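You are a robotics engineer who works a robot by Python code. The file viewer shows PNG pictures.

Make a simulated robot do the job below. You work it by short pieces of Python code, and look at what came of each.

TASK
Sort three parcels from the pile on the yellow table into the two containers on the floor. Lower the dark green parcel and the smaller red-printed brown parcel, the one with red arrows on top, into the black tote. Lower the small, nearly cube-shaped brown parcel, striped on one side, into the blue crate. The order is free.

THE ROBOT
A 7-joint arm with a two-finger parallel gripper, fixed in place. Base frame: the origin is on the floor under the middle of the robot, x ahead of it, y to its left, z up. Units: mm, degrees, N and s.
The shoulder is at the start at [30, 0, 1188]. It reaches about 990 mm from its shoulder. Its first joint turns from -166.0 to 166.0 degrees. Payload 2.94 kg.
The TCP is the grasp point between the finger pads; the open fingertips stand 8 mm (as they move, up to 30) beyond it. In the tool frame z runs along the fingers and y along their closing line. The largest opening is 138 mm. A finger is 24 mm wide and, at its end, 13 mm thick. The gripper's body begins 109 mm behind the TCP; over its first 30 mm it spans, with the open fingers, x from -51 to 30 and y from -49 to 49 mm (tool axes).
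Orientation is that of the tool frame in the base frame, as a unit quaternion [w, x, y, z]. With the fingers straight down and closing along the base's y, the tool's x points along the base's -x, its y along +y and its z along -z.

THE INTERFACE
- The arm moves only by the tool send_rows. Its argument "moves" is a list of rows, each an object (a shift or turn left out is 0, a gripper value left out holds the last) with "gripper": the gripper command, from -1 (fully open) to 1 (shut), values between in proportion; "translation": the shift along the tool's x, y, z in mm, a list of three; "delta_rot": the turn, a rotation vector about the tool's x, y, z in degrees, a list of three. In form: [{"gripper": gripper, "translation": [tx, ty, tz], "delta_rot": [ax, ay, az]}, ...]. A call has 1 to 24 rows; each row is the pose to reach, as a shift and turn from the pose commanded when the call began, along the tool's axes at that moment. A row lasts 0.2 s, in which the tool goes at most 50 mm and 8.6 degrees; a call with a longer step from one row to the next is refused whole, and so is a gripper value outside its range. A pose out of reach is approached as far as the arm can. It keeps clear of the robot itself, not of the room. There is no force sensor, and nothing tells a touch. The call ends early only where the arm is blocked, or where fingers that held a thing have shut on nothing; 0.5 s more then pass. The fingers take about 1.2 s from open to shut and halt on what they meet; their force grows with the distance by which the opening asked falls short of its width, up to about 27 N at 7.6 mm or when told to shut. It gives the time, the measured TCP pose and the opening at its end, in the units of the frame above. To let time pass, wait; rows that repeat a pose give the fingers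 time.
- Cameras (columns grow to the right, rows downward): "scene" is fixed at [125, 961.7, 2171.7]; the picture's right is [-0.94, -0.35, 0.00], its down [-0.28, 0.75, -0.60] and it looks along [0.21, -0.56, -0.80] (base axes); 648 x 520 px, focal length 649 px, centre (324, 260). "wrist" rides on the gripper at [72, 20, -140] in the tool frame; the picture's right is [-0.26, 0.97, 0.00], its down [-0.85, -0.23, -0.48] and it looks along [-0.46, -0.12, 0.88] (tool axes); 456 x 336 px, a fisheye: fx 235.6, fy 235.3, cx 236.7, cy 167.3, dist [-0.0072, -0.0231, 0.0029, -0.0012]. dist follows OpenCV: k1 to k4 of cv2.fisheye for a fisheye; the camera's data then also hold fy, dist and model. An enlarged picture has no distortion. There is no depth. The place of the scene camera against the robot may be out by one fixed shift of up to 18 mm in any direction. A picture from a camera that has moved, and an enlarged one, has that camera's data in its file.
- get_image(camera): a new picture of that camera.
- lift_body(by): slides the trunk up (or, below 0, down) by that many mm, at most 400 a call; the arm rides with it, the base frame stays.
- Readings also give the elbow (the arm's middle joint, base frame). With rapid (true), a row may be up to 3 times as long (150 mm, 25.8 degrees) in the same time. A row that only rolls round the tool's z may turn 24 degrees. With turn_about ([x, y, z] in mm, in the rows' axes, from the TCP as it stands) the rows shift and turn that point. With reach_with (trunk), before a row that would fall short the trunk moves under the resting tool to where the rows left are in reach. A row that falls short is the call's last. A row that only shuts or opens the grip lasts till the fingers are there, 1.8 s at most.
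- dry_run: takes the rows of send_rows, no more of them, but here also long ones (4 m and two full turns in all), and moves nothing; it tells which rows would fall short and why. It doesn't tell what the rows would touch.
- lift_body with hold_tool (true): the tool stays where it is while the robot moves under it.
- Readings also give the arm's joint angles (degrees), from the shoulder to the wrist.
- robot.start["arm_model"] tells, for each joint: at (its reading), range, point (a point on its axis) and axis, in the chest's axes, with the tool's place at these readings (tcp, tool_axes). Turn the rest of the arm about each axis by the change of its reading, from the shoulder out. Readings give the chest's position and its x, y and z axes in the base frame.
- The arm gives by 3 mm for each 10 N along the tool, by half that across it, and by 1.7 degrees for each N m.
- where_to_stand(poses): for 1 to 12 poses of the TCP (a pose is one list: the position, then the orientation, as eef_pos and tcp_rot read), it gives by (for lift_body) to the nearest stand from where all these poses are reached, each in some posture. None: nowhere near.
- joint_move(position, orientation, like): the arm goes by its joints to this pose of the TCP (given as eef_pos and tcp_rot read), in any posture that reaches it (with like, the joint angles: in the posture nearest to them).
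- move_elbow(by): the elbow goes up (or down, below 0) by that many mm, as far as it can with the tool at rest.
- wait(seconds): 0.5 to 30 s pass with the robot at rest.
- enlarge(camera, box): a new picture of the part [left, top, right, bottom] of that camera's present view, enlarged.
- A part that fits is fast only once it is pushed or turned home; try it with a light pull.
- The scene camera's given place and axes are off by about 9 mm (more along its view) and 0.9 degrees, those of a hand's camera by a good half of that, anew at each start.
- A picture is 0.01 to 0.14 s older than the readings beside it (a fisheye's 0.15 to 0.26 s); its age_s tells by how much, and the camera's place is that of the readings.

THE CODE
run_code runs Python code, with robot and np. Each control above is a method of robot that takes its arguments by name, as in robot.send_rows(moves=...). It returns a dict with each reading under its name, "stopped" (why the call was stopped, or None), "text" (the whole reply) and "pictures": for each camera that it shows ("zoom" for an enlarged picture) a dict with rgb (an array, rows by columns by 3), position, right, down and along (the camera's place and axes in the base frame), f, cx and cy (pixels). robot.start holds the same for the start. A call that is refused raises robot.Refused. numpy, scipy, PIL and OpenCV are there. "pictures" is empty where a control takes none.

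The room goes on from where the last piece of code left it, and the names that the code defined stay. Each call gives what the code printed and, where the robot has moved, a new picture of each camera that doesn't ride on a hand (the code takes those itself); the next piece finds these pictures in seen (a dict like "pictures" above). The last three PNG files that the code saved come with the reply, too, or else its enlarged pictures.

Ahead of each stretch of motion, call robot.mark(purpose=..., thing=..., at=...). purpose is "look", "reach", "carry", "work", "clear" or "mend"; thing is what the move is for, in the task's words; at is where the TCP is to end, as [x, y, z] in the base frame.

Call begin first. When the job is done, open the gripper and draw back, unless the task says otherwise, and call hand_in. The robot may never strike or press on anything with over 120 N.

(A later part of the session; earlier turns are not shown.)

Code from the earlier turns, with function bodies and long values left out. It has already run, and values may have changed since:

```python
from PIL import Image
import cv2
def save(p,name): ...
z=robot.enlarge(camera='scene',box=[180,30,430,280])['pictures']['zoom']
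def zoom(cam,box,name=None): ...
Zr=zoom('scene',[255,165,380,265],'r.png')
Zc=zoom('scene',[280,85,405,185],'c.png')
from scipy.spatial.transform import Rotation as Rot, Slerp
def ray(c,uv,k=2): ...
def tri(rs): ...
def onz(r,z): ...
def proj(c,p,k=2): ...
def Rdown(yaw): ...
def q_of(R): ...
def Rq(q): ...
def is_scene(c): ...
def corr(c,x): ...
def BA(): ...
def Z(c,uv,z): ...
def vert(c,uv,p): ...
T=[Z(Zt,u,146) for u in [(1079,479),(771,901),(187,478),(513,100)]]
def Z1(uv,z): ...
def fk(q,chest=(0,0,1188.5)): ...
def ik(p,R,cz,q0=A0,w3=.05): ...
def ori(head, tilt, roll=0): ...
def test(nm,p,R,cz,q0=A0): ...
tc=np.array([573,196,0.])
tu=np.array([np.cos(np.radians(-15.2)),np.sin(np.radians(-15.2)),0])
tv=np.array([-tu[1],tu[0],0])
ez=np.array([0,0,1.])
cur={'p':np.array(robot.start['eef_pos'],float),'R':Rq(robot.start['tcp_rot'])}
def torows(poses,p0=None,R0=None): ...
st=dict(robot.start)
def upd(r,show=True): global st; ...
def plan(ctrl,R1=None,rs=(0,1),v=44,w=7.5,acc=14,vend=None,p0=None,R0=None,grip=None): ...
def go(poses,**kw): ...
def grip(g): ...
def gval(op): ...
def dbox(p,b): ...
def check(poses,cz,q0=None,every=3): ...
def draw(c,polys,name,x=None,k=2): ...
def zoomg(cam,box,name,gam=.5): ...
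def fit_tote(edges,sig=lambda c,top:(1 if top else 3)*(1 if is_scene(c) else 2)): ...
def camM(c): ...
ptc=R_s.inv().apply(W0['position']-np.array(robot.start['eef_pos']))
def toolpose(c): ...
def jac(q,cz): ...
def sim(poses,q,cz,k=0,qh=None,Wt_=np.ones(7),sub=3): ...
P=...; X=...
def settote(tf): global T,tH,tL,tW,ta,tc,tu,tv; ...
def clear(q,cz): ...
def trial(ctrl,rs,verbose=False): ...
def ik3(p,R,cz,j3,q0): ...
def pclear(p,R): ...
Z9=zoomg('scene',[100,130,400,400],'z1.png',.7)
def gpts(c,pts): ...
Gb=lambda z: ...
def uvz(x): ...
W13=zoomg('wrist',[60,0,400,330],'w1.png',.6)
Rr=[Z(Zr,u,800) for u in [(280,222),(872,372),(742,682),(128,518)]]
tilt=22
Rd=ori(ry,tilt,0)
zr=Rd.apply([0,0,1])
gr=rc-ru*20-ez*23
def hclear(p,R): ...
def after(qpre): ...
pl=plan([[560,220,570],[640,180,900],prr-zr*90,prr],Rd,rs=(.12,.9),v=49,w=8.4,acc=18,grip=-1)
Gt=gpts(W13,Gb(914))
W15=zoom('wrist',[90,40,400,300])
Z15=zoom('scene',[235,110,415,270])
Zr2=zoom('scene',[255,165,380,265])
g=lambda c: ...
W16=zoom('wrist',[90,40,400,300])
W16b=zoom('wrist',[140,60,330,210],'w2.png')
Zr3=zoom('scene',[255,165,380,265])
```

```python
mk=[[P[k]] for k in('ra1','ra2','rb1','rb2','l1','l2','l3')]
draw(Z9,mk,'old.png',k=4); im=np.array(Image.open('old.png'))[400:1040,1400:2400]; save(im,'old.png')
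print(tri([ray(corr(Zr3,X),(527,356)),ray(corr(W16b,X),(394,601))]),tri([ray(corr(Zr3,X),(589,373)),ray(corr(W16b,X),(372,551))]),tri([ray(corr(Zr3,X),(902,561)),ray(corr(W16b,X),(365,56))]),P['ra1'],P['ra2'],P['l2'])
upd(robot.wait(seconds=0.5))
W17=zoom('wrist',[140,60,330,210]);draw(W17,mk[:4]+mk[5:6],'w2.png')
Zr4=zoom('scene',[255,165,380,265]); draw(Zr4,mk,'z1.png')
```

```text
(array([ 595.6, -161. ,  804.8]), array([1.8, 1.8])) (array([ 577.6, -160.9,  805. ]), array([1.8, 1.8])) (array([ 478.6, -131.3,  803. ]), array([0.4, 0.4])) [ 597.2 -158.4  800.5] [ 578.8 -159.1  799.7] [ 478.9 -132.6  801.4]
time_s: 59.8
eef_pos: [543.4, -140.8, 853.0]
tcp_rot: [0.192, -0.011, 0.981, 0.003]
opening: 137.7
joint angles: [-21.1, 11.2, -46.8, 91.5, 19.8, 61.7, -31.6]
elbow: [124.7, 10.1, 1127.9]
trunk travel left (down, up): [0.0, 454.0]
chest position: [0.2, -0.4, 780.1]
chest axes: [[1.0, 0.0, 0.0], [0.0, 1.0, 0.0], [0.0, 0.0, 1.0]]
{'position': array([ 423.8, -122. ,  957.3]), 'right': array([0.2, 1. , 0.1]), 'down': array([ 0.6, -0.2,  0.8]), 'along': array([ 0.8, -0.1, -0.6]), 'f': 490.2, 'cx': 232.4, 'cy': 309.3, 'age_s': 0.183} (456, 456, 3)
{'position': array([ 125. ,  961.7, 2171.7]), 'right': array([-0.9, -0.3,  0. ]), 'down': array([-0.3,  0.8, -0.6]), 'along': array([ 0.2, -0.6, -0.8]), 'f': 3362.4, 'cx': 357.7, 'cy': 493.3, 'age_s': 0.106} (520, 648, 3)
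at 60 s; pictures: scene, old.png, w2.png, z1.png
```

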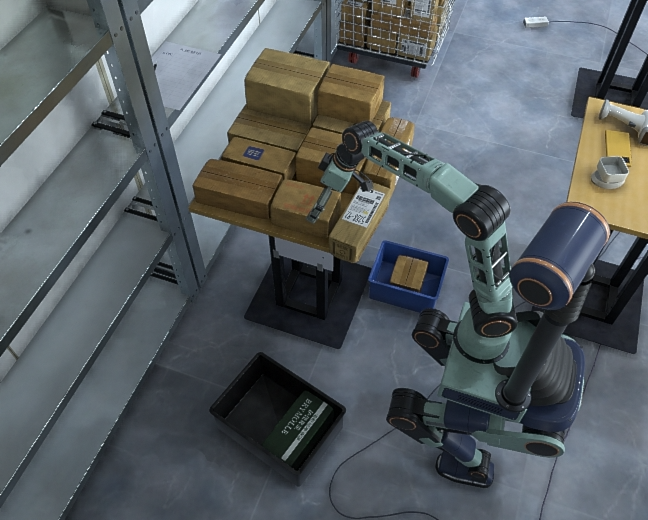

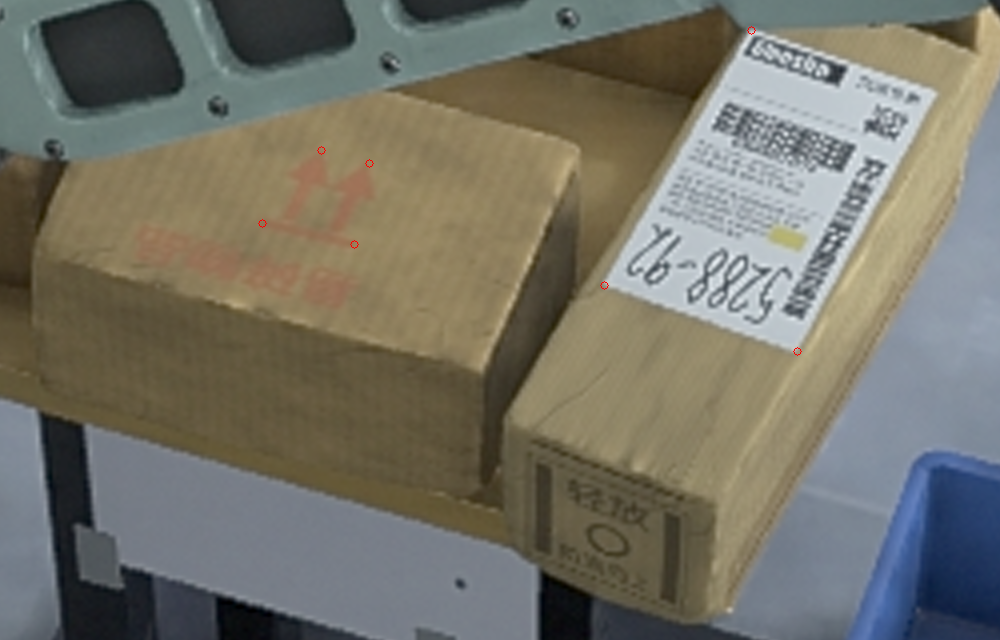

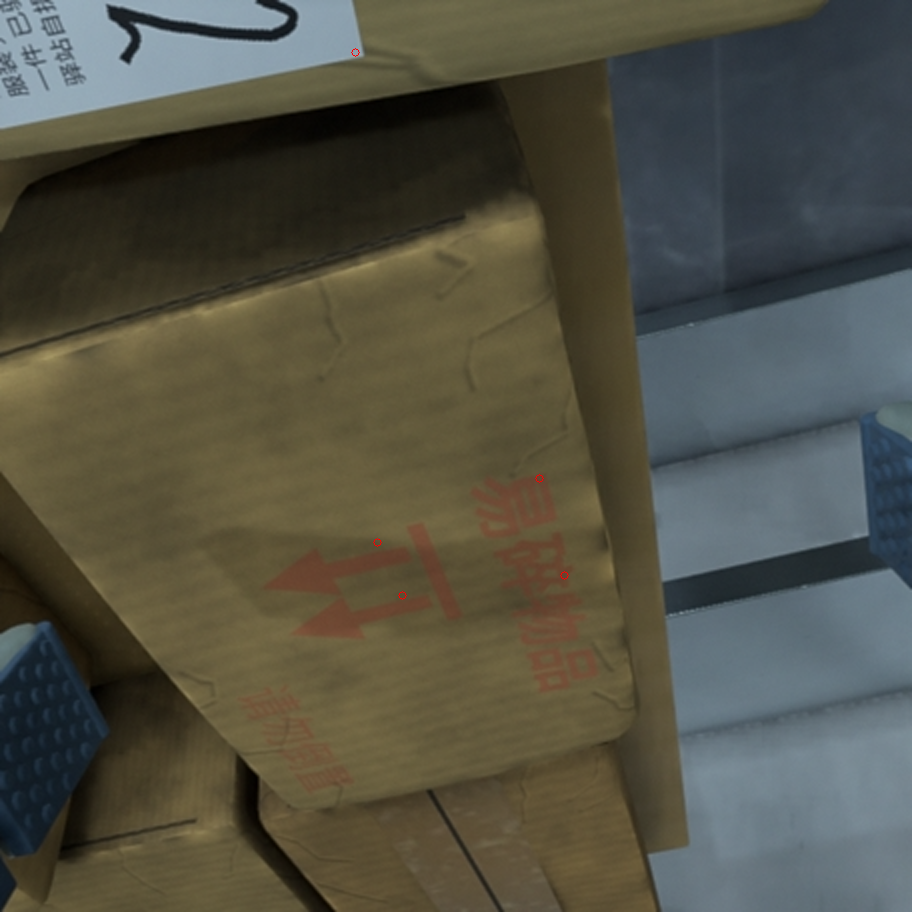

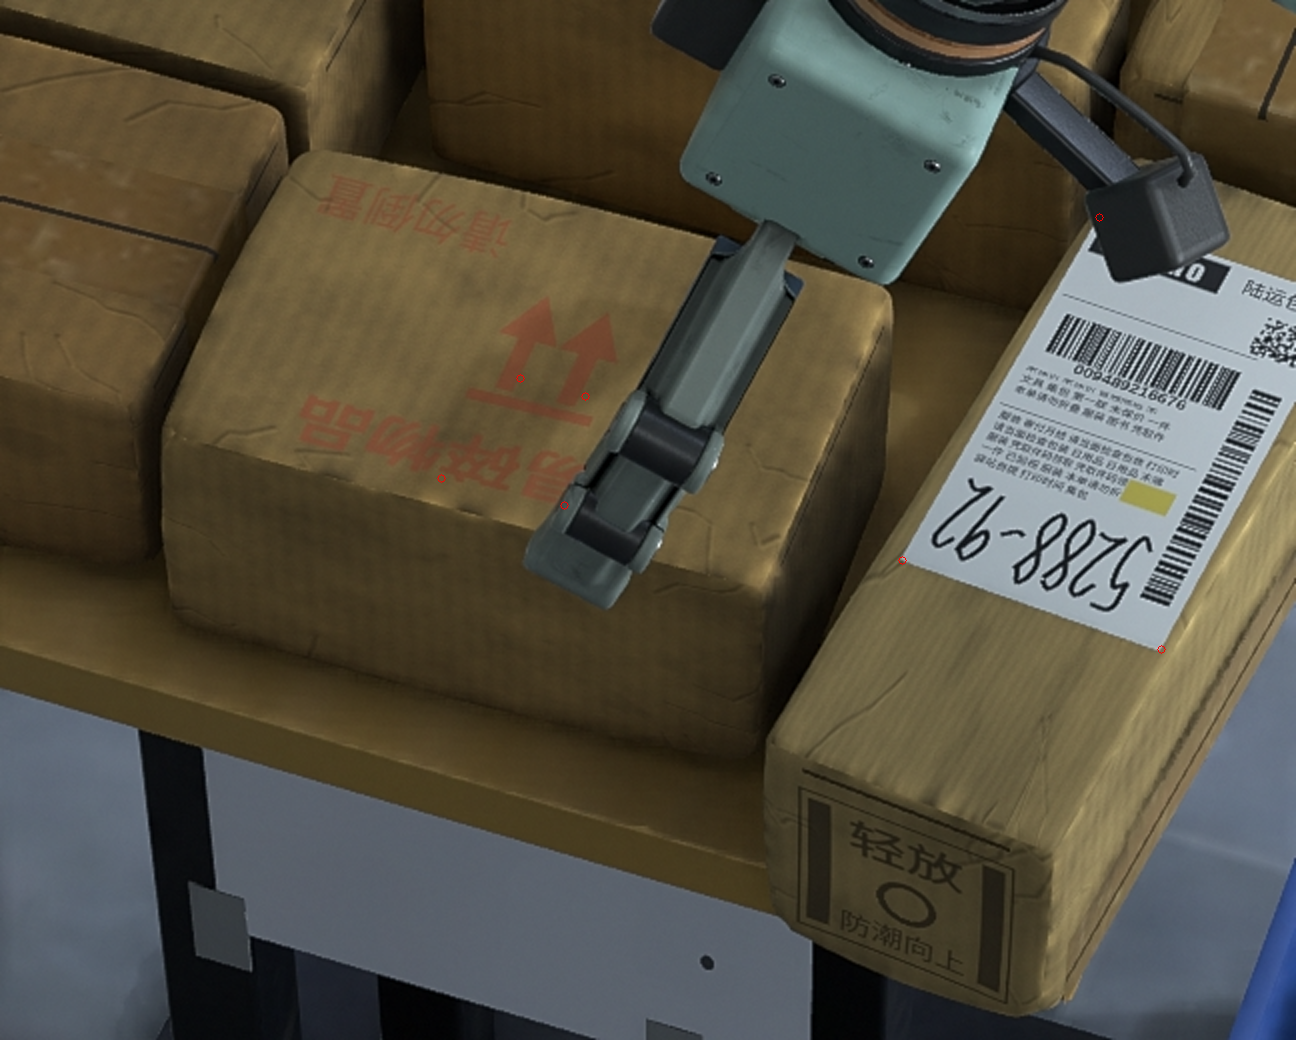

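```python
new={'ra1':((546,295),(289,634)),'ra2':((608,311),(262,587)),'rb1':((469,394),(454,619)),'rb2':((591,420),(414,524))}
N={}
for k,(a,b) in new.items():
    N[k],e=tri([ray(corr(Zr4,X),a),ray(corr(W17,X),b)]);print(k,N[k],e,N[k]-P[k],Z(Zr4,a,800),Z(W17,b,800))
Rr2=[Z(Zr4,u,800) for u in [(301,144),(894,288),(768,592),(158,435)]];print(np.array(Rr2),np.array(Rr2)-np.array(Rr))
print('flap line',Z(W17,(2,353),796),Z(W17,(464,216),796),' before',Z(W16b,(125,301),796),Z(W16b,(626,153),796),'far',Z(W16b,(698,718),796))
print('side',Z(W17,(545,230),796),Z(W17,(634,690),796),Z(W17,(0,468),796),Z(W17,(270,785),796))
print('box behind',Z(Zr4,(436,155),722),Z(Zr4,(1020,305),722), Z(Zc,(168,745),818),Z(Zc,(830,915),818))
print('table top',tri([ray(corr(Zr4,X),(755,757)),ray(corr(Zr4,X),(755,757))])[0] if 0 else vert(Zr4,(757,762),Rr2[2]),vert(Zr4,(172,617),Rr2[3]))
# table edge height from both views
for zt in (716,720,724): print(zt,Z(Zr4,(0,645),zt),Z(Zr4,(760,868),zt),Z(W17,(608,62),zt),Z(W17,(688,845),zt))
```

```text
ra1 [ 601.2 -188.5  801.3] [0. 0.] [  3.9 -30.    0.8] [ 601.6 -189.6  800. ] [ 602.5 -189.   800. ]
ra2 [ 583.  -188.4  801.4] [0.3 0.3] [  4.2 -29.3   1.7] [ 583.6 -189.9  800. ] [ 584.2 -188.7  800. ]
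rb1 [ 607.9 -147.8  802. ] [0.5 0.5] [  3.1 -28.4   2.9] [ 608.3 -148.8  800. ] [ 610.8 -148.5  800. ]
rb2 [ 573.  -149.   802.9] [0.1 0.1] [  3.2 -28.9   1.8] [ 574.  -151.5  800. ] [ 575.6 -149.5  800. ]
[[ 685.9 -218.8  800. ]
 [ 513.2 -224.8  800. ]
 [ 508.7 -111.3  800. ]
 [ 681.4 -106.4  800. ]] [[  5.7 -29.3   0. ]
 [  4.5 -31.    0. ]
 [  4.  -31.1   0. ]
 [  3.9 -29.7   0. ]]
flap line [ 513.  -211.2  796. ] [ 510.5 -122.8  796. ]  before [ 509.3 -185.1  796. ] [507.  -94.3 796. ] far [686.4 -89.  796. ]
side [ 517.  -109.5  796. ] [ 664.6 -106.7  796. ] [ 537.1 -226.8  796. ] [ 674.4 -222.1  796. ]
box behind [ 678.8 -295.7  722. ] [ 498.7 -298.7  722. ] [ 678.6 -297.4  818. ] [ 482.3 -298.9  818. ]
table top [ 511.2 -110.5  727.6] [ 682.5 -105.8  723.4]
716 [726.5 -85.5 716. ] [501.  -84.9 716. ] [526.1 -83.4 716. ] [946.6 -84.  716. ]
720 [724.8 -82.6 720. ] [499.9 -82.  720. ] [524.4 -84.  720. ] [937.9 -84.6 720. ]
724 [723.2 -79.7 724. ] [498.9 -79.1 724. ] [522.7 -84.6 724. ] [929.3 -85.2 724. ]
at 60 s; pictures: none, as the robot has not moved
```

```python
print(ptc)
ry=1.6; ru=np.array([np.cos(np.radians(ry)),np.sin(np.radians(ry)),0]); rv_=np.array([-ru[1],ru[0],0]); rc=np.array([601,-166.3,801.])
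Rd=ori(ry,tilt,0); gr=rc-ru*22-ez*23
cur['p'],cur['R']=toolpose(W17); p=cur['p'].copy()
pl=plan([[p[0]+8,gr[1],p[2]-8],gr-zr*35,gr],Rd,rs=(0,.5),v=26,acc=10)
for ps in pl: print(ps[0])
robot.mark(purpose='reach',thing='smaller red-printed brown parcel with red arrows',at=gr.tolist())
go(pl+[(gr,Rd,1)])
Rb=lambda z:[np.array([rc[0],rc[1],z])+ru*a*89.7+rv_*b*59 for a,b in((-1,-1),(1,-1),(1,1),(-1,1))]
W18=zoom('wrist',[90,40,400,300]); draw(W18,[Rb(798)]+[[N[k]] for k in N],'w1.png')
Z18=zoom('scene',[255,165,380,265]); draw(Z18,[Rb(798)]+[[N[k]] for k in N],'z1.png')
print(toolpose(W18)[0])
```

```text
[  72.2   18.9 -139.9]
[ 545.1 -141.8  853.7]
[ 548.8 -153.   849. ]
[ 556.3 -166.   835.2]
[ 564.9 -167.1  813.3]
[ 572.6 -167.   793.9]
[ 577.3 -167.   782.1]
[ 579.  -166.9  778. ]
time_s: 62.7
eef_pos: [577.8, -166.6, 777.0]
tcp_rot: [0.19, -0.013, 0.982, 0.005]
opening: 116.0
joint angles: [-14.0, 22.0, -45.2, 92.5, 31.7, 55.4, -42.5]
elbow: [186.3, 13.8, 1107.1]
joints allow a turn about the tool's z of: [230.0, -140.0]
trunk travel left (down, up): [0.0, 454.0]
chest position: [-0.4, 0.8, 779.7]
chest axes: [[1.0, 0.0, 0.0], [0.0, 1.0, 0.0], [0.0, 0.0, 1.0]]
{'position': array([ 459.8, -149.6,  880.1]), 'right': array([0.2, 1. , 0.1]), 'down': array([ 0.6, -0.2,  0.8]), 'along': array([ 0.8, -0.1, -0.6]), 'f': 245.9, 'cx': 209.1, 'cy': 222.2, 'age_s': 0.179} (456, 456, 3)
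{'position': array([ 125. ,  961.7, 2171.7]), 'right': array([-0.9, -0.3,  0. ]), 'down': array([-0.3,  0.8, -0.6]), 'along': array([ 0.2, -0.6, -0.8]), 'f': 3362.4, 'cx': 357.7, 'cy': 493.3, 'age_s': 0.068} (520, 648, 3)
[ 579.7 -165.   777.4]
at 63 s; pictures: scene, w1.png, z1.png
```

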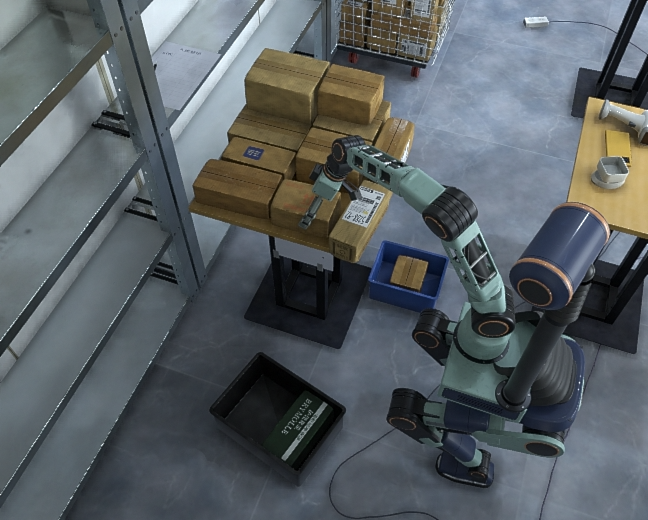

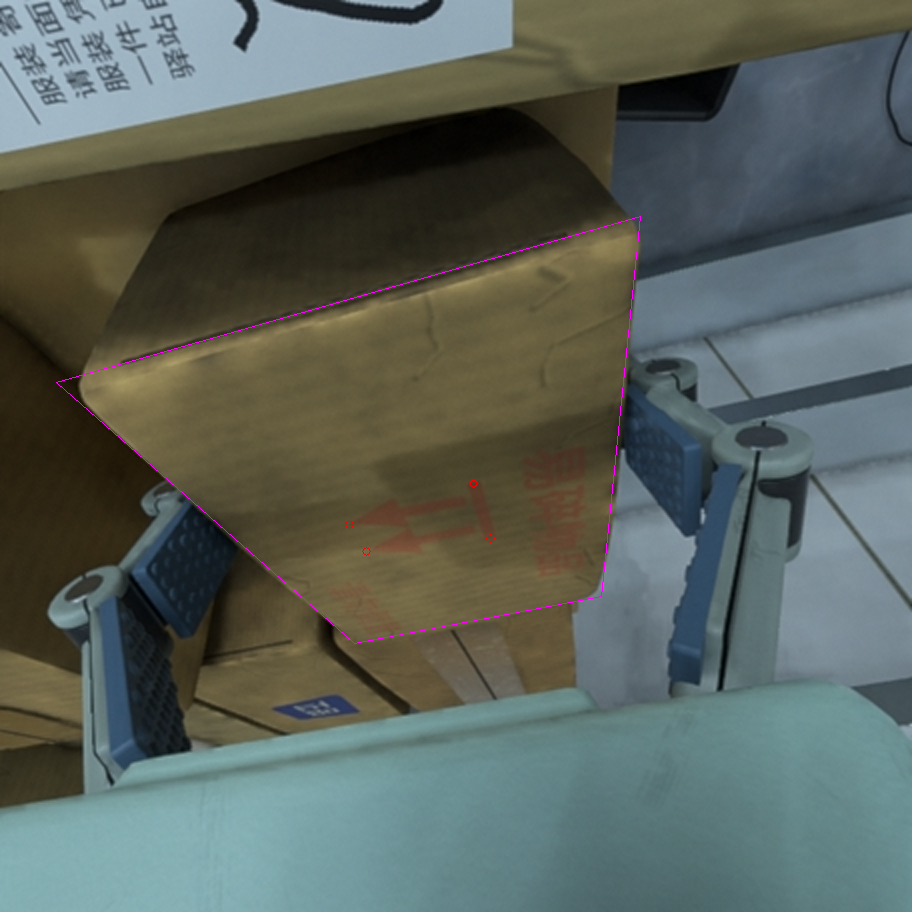

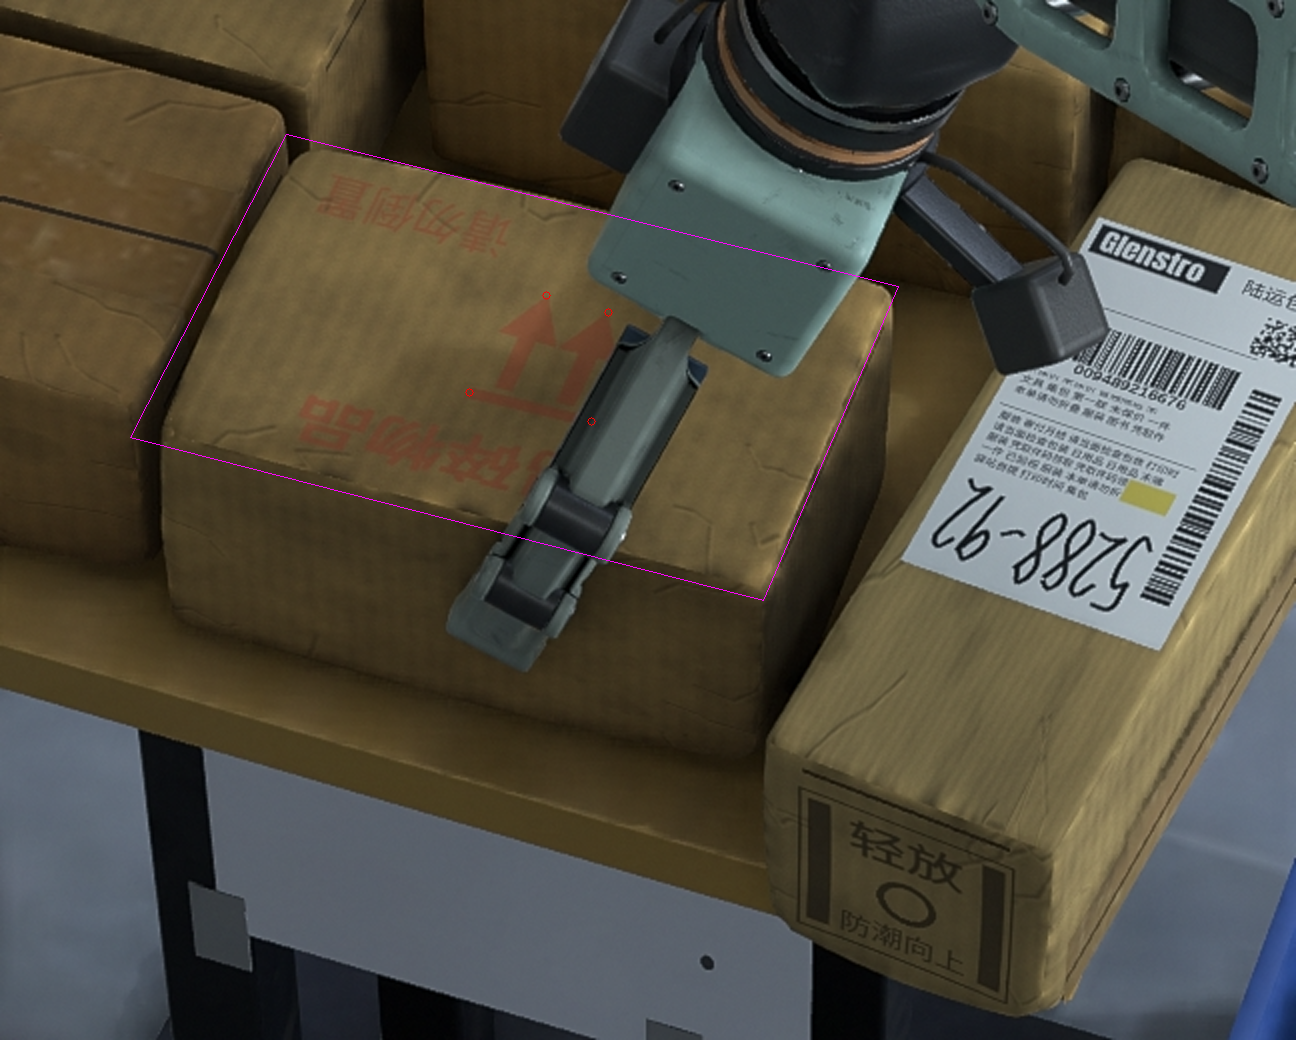

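```python
pt18,Rt18=toolpose(W18); rc=np.array([599.3,-166.3,801.])
Rb=lambda z:[np.array([rc[0],rc[1],z])+ru*a*88+rv_*b*59 for a,b in((-1,-1),(1,-1),(1,1),(-1,1))]
def rpts(c,pts):
    p,R=toolpose(c); return [p+(R*Rt18.inv()).apply(np.array(x)-pt18) for x in pts]
Rd2=Rot.from_euler('z',ta-ry,degrees=True)*Rt18
p=cur['p'].copy()
pl=plan([p+[-4,0,60],p+[-4,15,135],[590,60,915],[610,150,880]],Rd2,rs=(.35,1),v=40,acc=10)
for ps in pl: print(ps[0])
d=robot.dry_run(moves=torows(pl))['text'];print(d); assert 'every row' in d
pr=tc+tu*57.5-tv*31
robot.mark(purpose='carry',thing='smaller red-printed brown parcel into the black tote',at=(pr+ez*61).tolist())
go(pl)
W19=zoom('wrist',[90,40,400,300]); draw(W19,[rpts(W19,Rb(798))]+[rpts(W19,[N[k]]) for k in N],'w1.png')
for j3 in (0,-6,-12):
    qh,e=ik3(pr+ez*232,Rd2,780,j3,[-20,85,j3,75,-30,10,60])
    q2=sim(plan([pr+ez*61],Rd2,p0=pr+ez*232,R0=Rd2,v=15),qh,780)
    print(j3,qh,round(e,1),q2[-1],np.min([clear(q,780)[0] for q in q2],0))
qh,e=ik3(pr+ez*232,Rd2,780,-6,[-20,85,-6,75,-30,10,60]);q0=np.array(st['joint angles'])
for t in np.linspace(0,1,9):
    q=q0+(qh-q0)*t;a,b,_=fk(q,(0,0,780));print(a,'tilt %.0f'%np.degrees(np.arccos((b*Rt18.inv()).apply(ez)[2])),hclear(a,b),clear(q,780))
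```

```text
[ 577.5 -166.6  782.3]
[ 576.5 -166.4  796.9]
[ 575.3 -165.4  821. ]
[ 574.1 -162.4  854.3]
[ 574.2 -150.1  890.2]
[ 576.7 -115.4  906.4]
[579.5 -77.2 912.1]
[582.5 -38.5 913.6]
[586.1   0.1 912.4]
[590.6  38.5 908.6]
[596.   76.3 902. ]
[601.6 108.6 893.9]
[606.  131.3 886.8]
[608.9 145.  881.9]
[610. 150. 880.]
every row is in reach
time_s: 66.5
eef_pos: [611.8, 152.4, 877.7]
tcp_rot: [0.187, 0.13, 0.973, -0.026]
opening: 116.0
joint angles: [-50.3, 27.5, -47.9, 68.9, 11.6, 71.5, 22.9]
elbow: [170.7, 126.2, 1089.7]
joints allow a turn about the tool's z of: [170.0, -210.0]
trunk travel left (down, up): [0.0, 454.0]
chest position: [-0.3, 0.8, 779.9]
chest axes: [[1.0, 0.0, -0.0003], [0.0, 1.0, 0.0], [0.0003, 0.0, 1.0]]
{'position': array([502.2, 202.8, 982. ]), 'right': array([0.5, 0.9, 0.1]), 'down': array([ 0.5, -0.4,  0.8]), 'along': array([ 0.7, -0.3, -0.6]), 'f': 245.9, 'cx': 209.1, 'cy': 222.2, 'age_s': 0.186} (456, 456, 3)
0 [-19.6  82.1  -0.   75.9 -74.   12.8 106.4] 0.0 [-14.2 116.8  15.2  31.6 -67.4  22.5  81.7] [163.8 201.  317.2]
-6 [-23.8  82.3  -6.   75.9 -59.9   8.8  97.5] 0.0 [-16.4 116.4   8.8  31.6 -57.6  20.7  79. ] [179.3 217.4 317.2]
-12 [-27.9  82.9 -12.   75.9 -30.8   5.7  73.6] 0.0 [-21.7 116.2  -5.8  31.6 -30.7  17.3  68.4] [204.9 233.3 317.2]
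[611.7 151.2 879.2] tilt 0 142 (array([409. , 389.5, 219.2]), array([ 168.7,  127.3, 1088.8]))
[652.5 134.8 817.6] tilt 8 112 (array([384.6, 361.2, 190.2]), array([ 199.7,  147.9, 1063.1]))
[687.7 120.8 752.7] tilt 15 99 (array([357.9, 326.1, 175.8]), array([ 230.6,  162.8, 1033. ]))
[715.4 111.2 681.2] tilt 20 90 (array([329.6, 296.5, 166.7]), array([260.6, 172. , 999.2]))
[732.4 106.9 601.1] tilt 22 106 (array([300.5, 276.9, 187.1]), array([288.4, 175.5, 962.1]))
[734.9 108.2 512.4] tilt 21 155 (array([271.4, 260.9, 229.9]), array([313.3, 173.8, 922.5]))
[718.9 115.4 417.7] tilt 17 238 (array([243.9, 245.8, 263.6]), array([334.3, 167.2, 880.9]))
[681.6 128.9 321.8] tilt 10 314 (array([219.6, 232.7, 282.1]), array([350.8, 156.5, 838.1]))
[622.4 149.4 232. ] tilt 0 386 (array([200.9, 217.2, 312.5]), array([362.1, 142.3, 794.7]))
at 67 s; pictures: scene, w1.png
```

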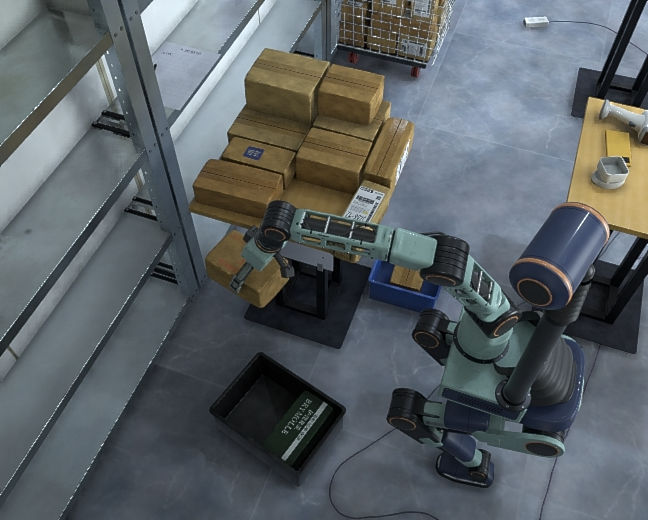

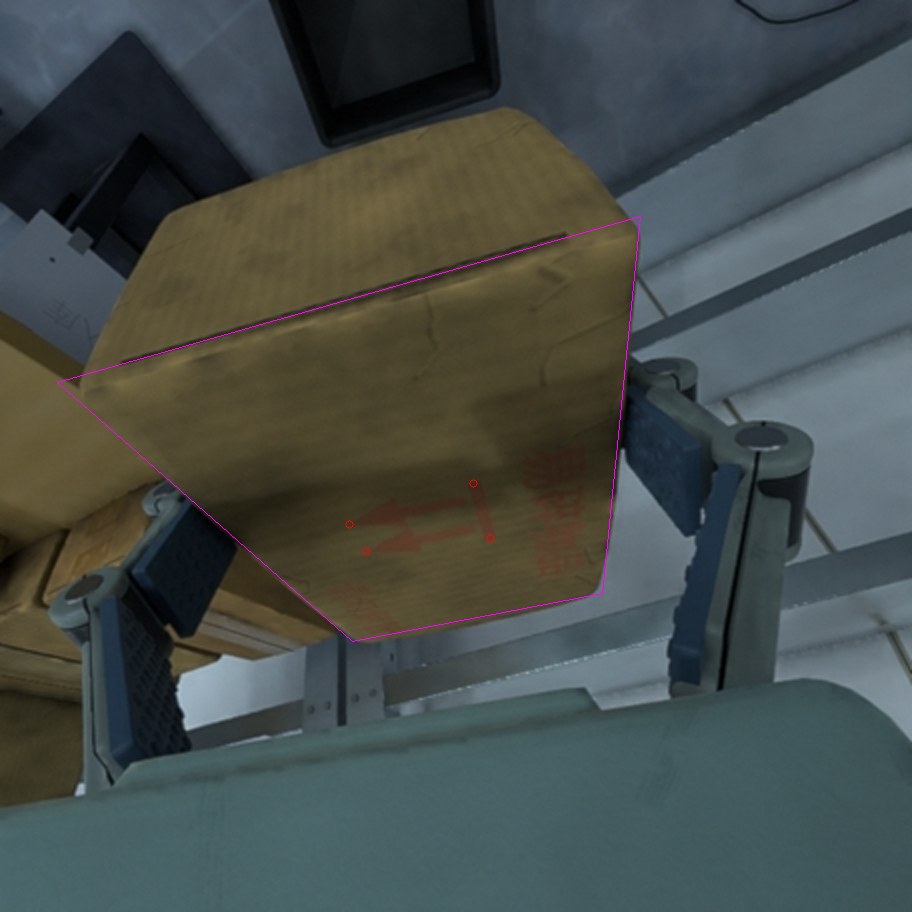

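```python
qh,e=ik3(pr+ez*232,Rd2,780,-13,[-28,83,-13,76,-25,6,68]);print(qh,e)
cl=[]
for t in np.linspace(0,1,13):
    q=q0+(qh-q0)*t;a,b,_=fk(q,(0,0,780));cl.append(hclear(a,b));print(a,'tilt %.0f'%np.degrees(np.arccos(min(1,(b*Rt18.inv()).apply(ez)[2]))),hclear(a,b))
assert min(cl)>80
upd(robot.joint_move(position=(pr+ez*232).tolist(),orientation=q_of(Rd2),like=[float(v) for v in qh]))
W20=zoomg('wrist',[70,0,420,280],'w1.png',.6); draw(W20,[T,Gt,rpts(W20,Rb(798))]+[rpts(W20,[N[k]]) for k in N],'w1.png')
Z20=zoomg('scene',[190,325,375,475],'z1.png',.6); draw(Z20,[T,rpts(W20,Rb(798))]+[rpts(W20,[N[k]]) for k in N],'z1.png')
print([uvz(x) for x in rpts(W20,Rb(720))],[uvz(x) for x in rpts(W20,Rb(801))],[uvz(x) for x in Gt])
print(robot.dry_run(moves=torows(plan([cur['p']*[1,1,0]+ez*58],v=20)))['text'])
```

```text
[-28.6  83.1 -13.   75.9 -23.3   5.4  67. ] 2.2173081986053331e-13
[611.7 151.2 879.2] tilt 0 142
[639.  152.4 836.8] tilt 4 130
[663.3 152.5 791.6] tilt 7 128
[684.1 151.7 743.6] tilt 10 127
[700.8 150.4 692.7] tilt 12 126
[712.9 148.8 639.1] tilt 14 132
[719.6 147.  583. ] tilt 14 140
[720.4 145.3 524.8] tilt 14 167
[714.8 144.  465.3] tilt 13 209
[702.3 143.4 405.1] tilt 11 260
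[682.7 143.8 345.5] tilt 8 305
[656.  145.7 287.3] tilt 4 344
[622.4 149.4 232. ] tilt 0 386
time_s: 69.2
eef_pos: [621.7, 150.4, 231.7]
tcp_rot: [0.189, 0.13, 0.973, -0.024]
opening: 116.0
joint angles: [-28.7, 83.1, -13.1, 75.9, -21.4, 5.4, 65.1]
elbow: [351.0, 169.7, 789.6]
trunk travel left (down, up): [0.0, 454.0]
chest position: [0.0, 0.4, 778.6]
chest axes: [[1.0, 0.0, -0.0003], [0.0, 1.0, -0.0001], [0.0003, 0.0001, 1.0]]
[(-9.6, -90.1, 174.3), (166.4, -89.4, 174.5), (165.9, 28.6, 174.5), (-10.1, 27.9, 174.2)] [(-9.7, -90.1, 255.3), (166.3, -89.4, 255.5), (165.8, 28.6, 255.5), (-10.2, 27.9, 255.2)] [(-20.4, -122.0, 125.9), (-20.2, 124.0, 124.4), (-144.8, 124.1, 123.9), (-145.0, -121.8, 125.4)]
every row is in reach
at 69 s; pictures: scene, w1.png, z1.png
```

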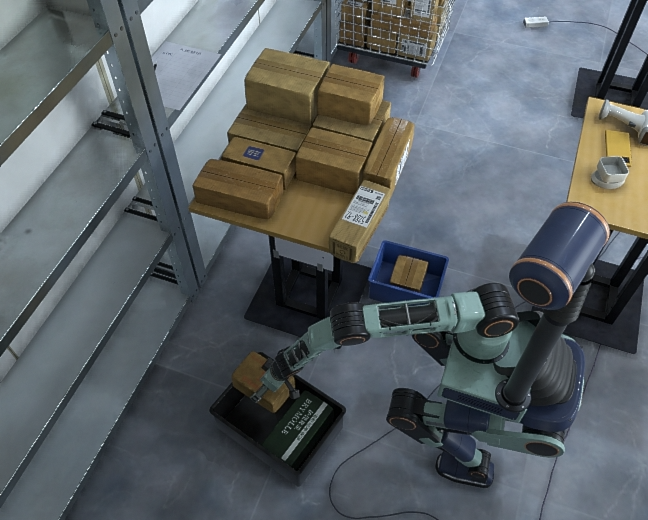

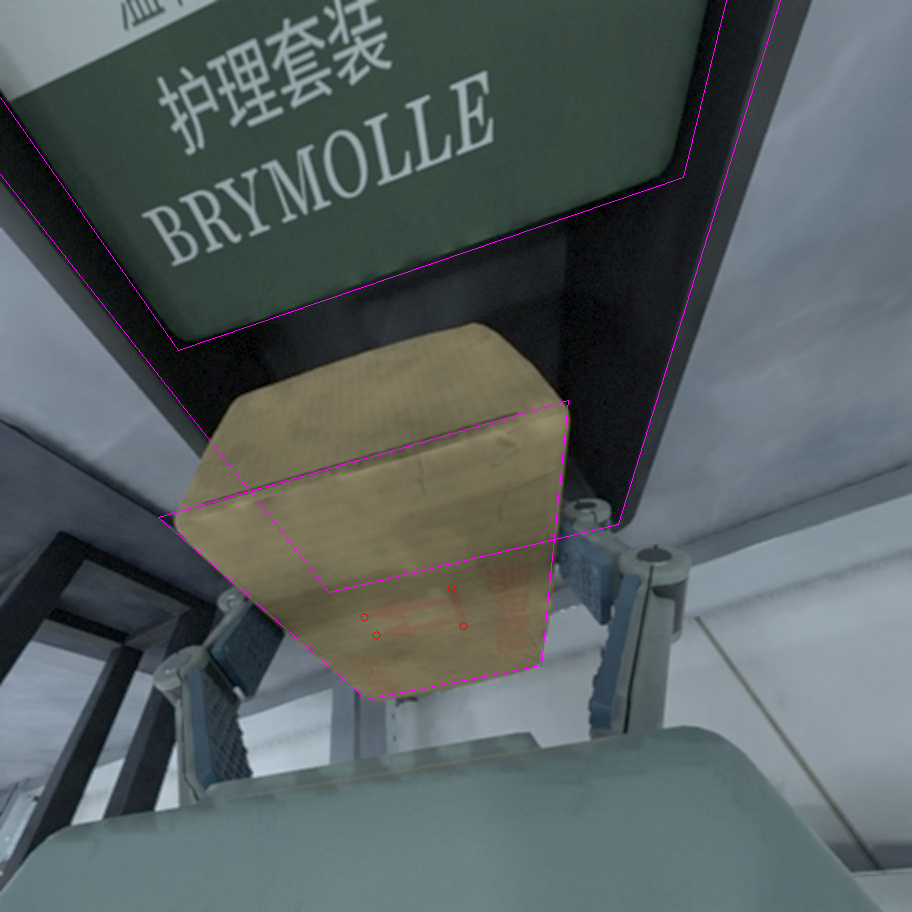

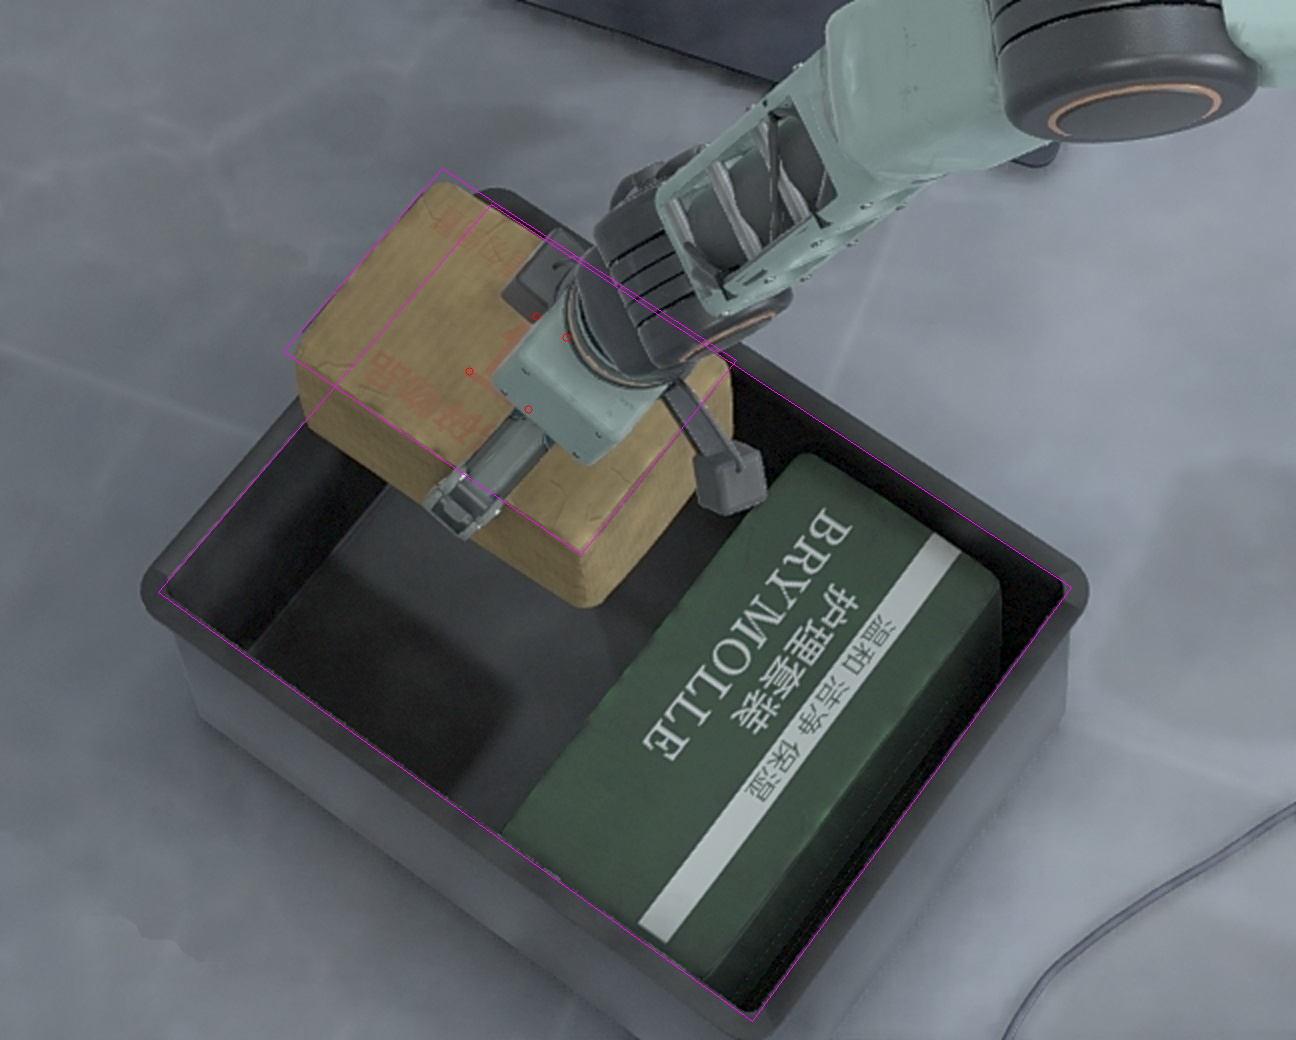

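```python
p=cur['p'].copy()
go(plan([p-ez*170.5],v=24,acc=8,vend=4))
W21=zoomg('wrist',[70,0,420,280],'w1.png',.6); draw(W21,[rpts(W21,Rb(798))]+[rpts(W21,[N[k]]) for k in N],'w1.png')
Z21=zoomg('scene',[190,325,375,475],'z1.png',.6); draw(Z21,[T,rpts(W21,Rb(798))],'z1.png')
print([uvz(x) for x in rpts(W21,Rb(720))])
```

```text
time_s: 71.9
eef_pos: [621.4, 149.9, 62.4]
tcp_rot: [0.189, 0.13, 0.973, -0.024]
opening: 116.0
joint angles: [-23.9, 115.9, -11.5, 32.6, -18.5, 16.1, 62.7]
elbow: [316.8, 117.6, 593.6]
joints allow a turn about the tool's z of: [130.0, -250.0]
trunk travel left (down, up): [0.0, 454.0]
chest position: [0.0, 0.4, 778.6]
chest axes: [[1.0, 0.0, -0.0004], [0.0, 1.0, -0.0001], [0.0004, 0.0001, 1.0]]
[(-11.3, -91.2, 5.6), (164.7, -90.5, 5.8), (164.2, 27.5, 5.6), (-11.8, 26.8, 5.4)]
at 72 s; pictures: scene, w1.png, z1.png
```

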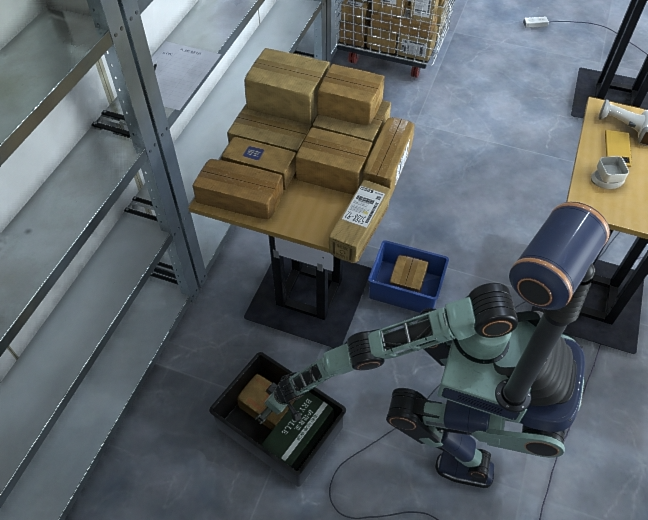

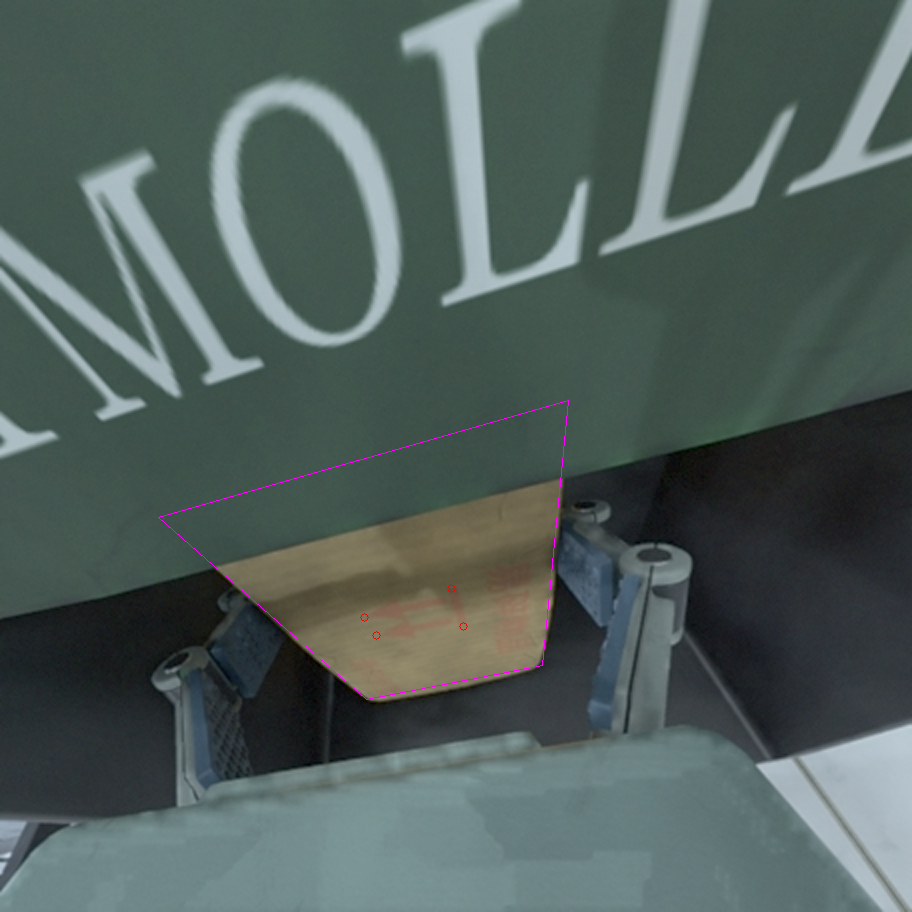

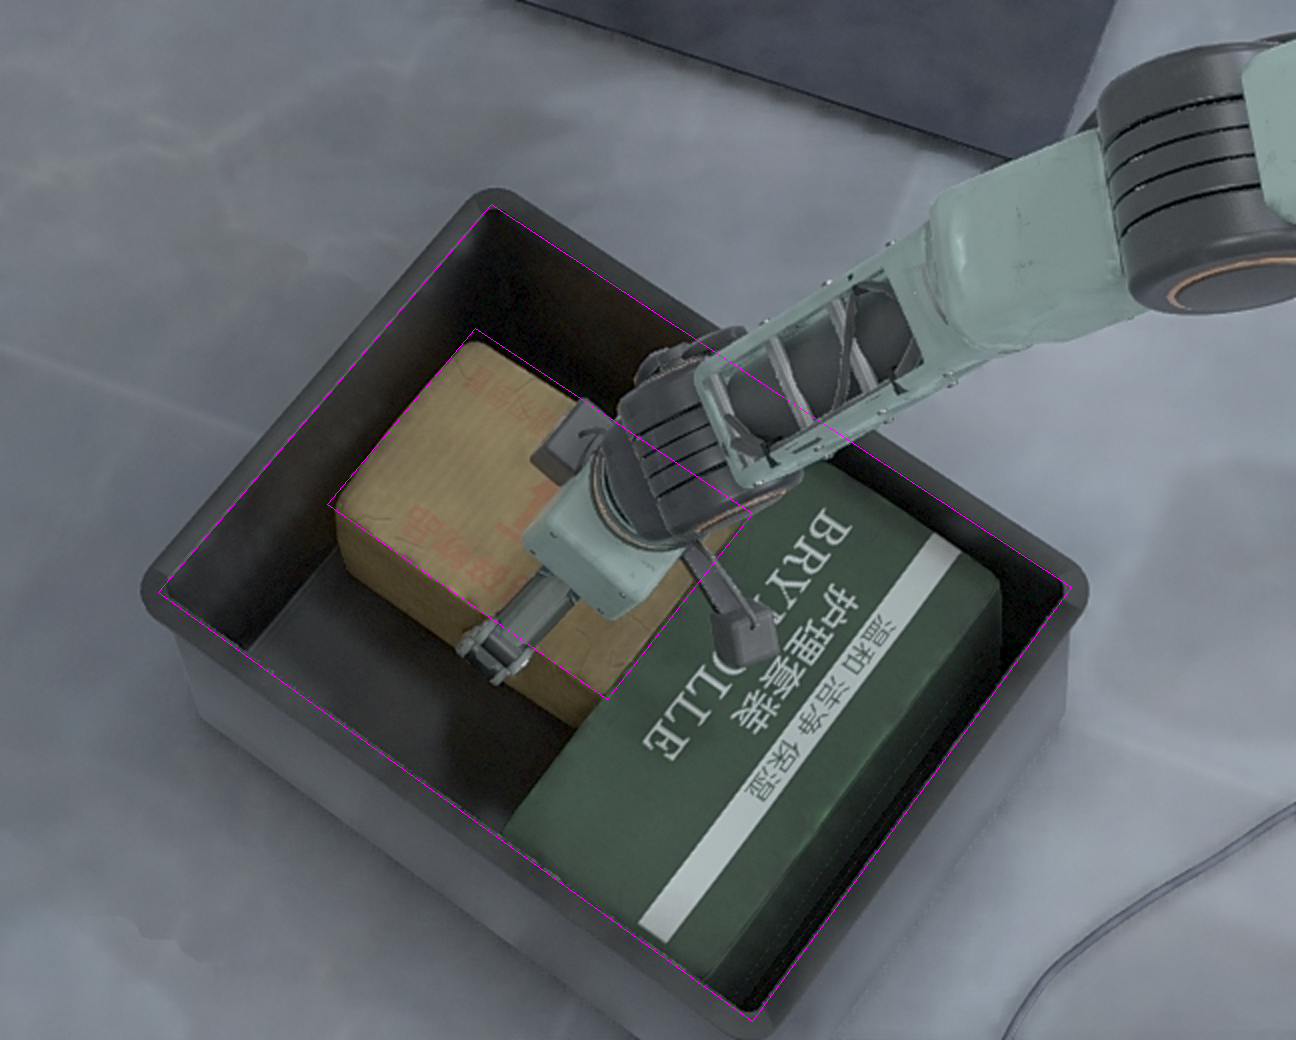

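```python
p=cur['p'].copy();R0=cur['R'];end=p+[-15,25,340]
pl=[(p,R0,gval(128))]+plan([p+ez*150,p+ez*220,end],v=42,acc=12,grip=lambda t:gval(128) if t<.55 else -1)
qs=sim(pl,st['joint angles'],779);c=np.min([clear(q,779)[0] for q in qs],0);print(qs[-1],c)
d=robot.dry_run(moves=torows(pl))['text'];print(d); assert 'every row' in d and c.min()>130
robot.mark(purpose='clear',thing='smaller red-printed brown parcel in the black tote',at=end.tolist())
go(pl)
Z22=zoomg('scene',[190,225,470,490],'z1.png',.7)
Zp2=zoom('scene',[180,30,430,280])
save(np.hstack([z['rgb'],Zp2['rgb']]),'cmp.png')
```

```text
[-31.6  57.9 -11.9  94.3 -20.4  12.5  61.3] [214.  236.6 258.9]
every row is in reach
time_s: 75.2
eef_pos: [606.2, 176.2, 401.7]
tcp_rot: [0.188, 0.129, 0.973, -0.024]
opening: 137.7
joint angles: [-30.6, 57.9, -10.4, 93.9, -24.4, 13.2, 64.5]
elbow: [310.6, 159.6, 940.0]
joints allow a turn about the tool's z of: [180.0, -270.0]
trunk travel left (down, up): [0.0, 454.0]
chest position: [0.3, 0.1, 778.4]
chest axes: [[1.0, 0.0, 0.0], [0.0, 1.0, 0.0], [0.0, 0.0, 1.0]]
{'position': array([ 125. ,  961.7, 2171.7]), 'right': array([-0.9, -0.3,  0. ]), 'down': array([-0.3,  0.8, -0.6]), 'along': array([ 0.2, -0.6, -0.8]), 'f': 1349.1, 'cx': 363.5, 'cy': 478.4, 'age_s': 0.126} (520, 648, 3)
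at 75 s; pictures: scene, z1.png, cmp.png
```

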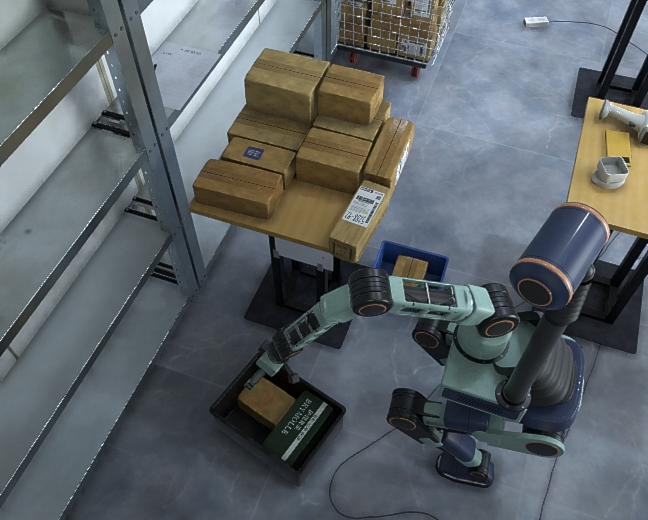

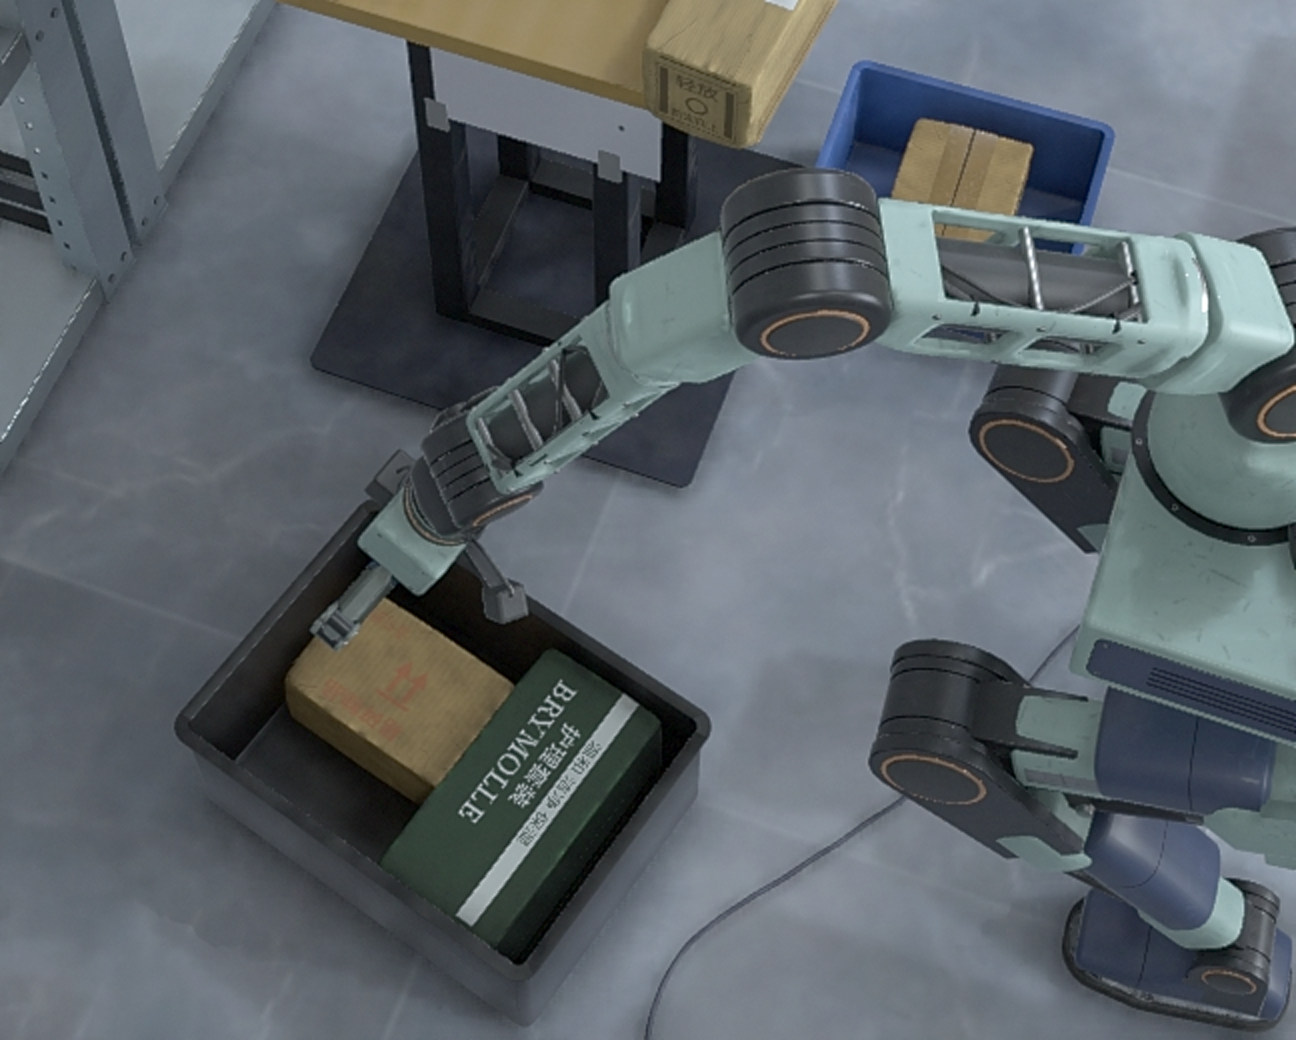

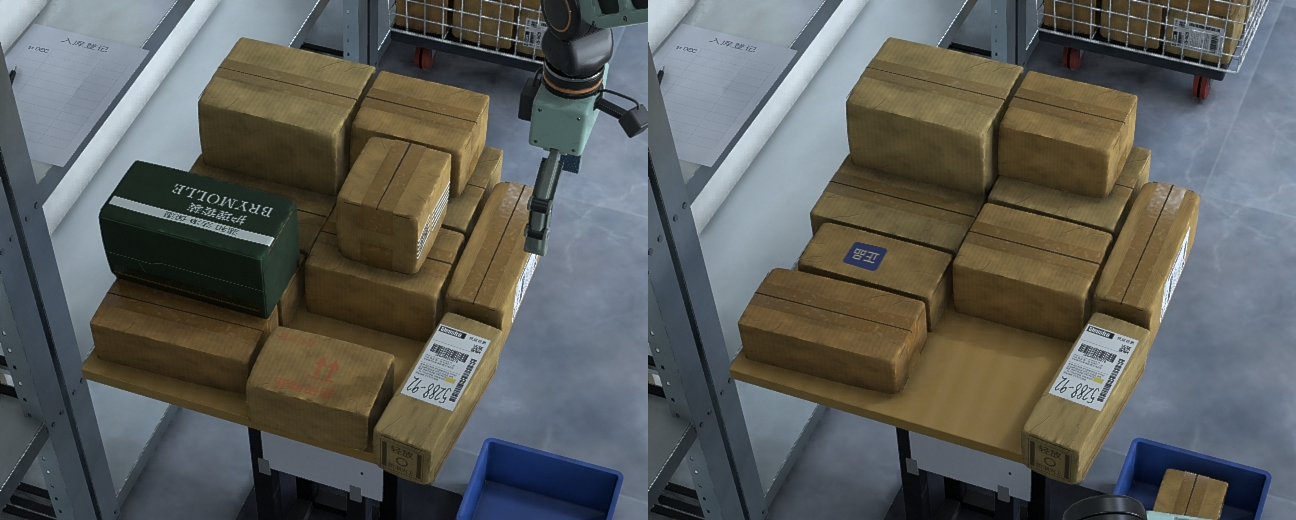

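Request:
hand_in()

```text
Handed in.
```

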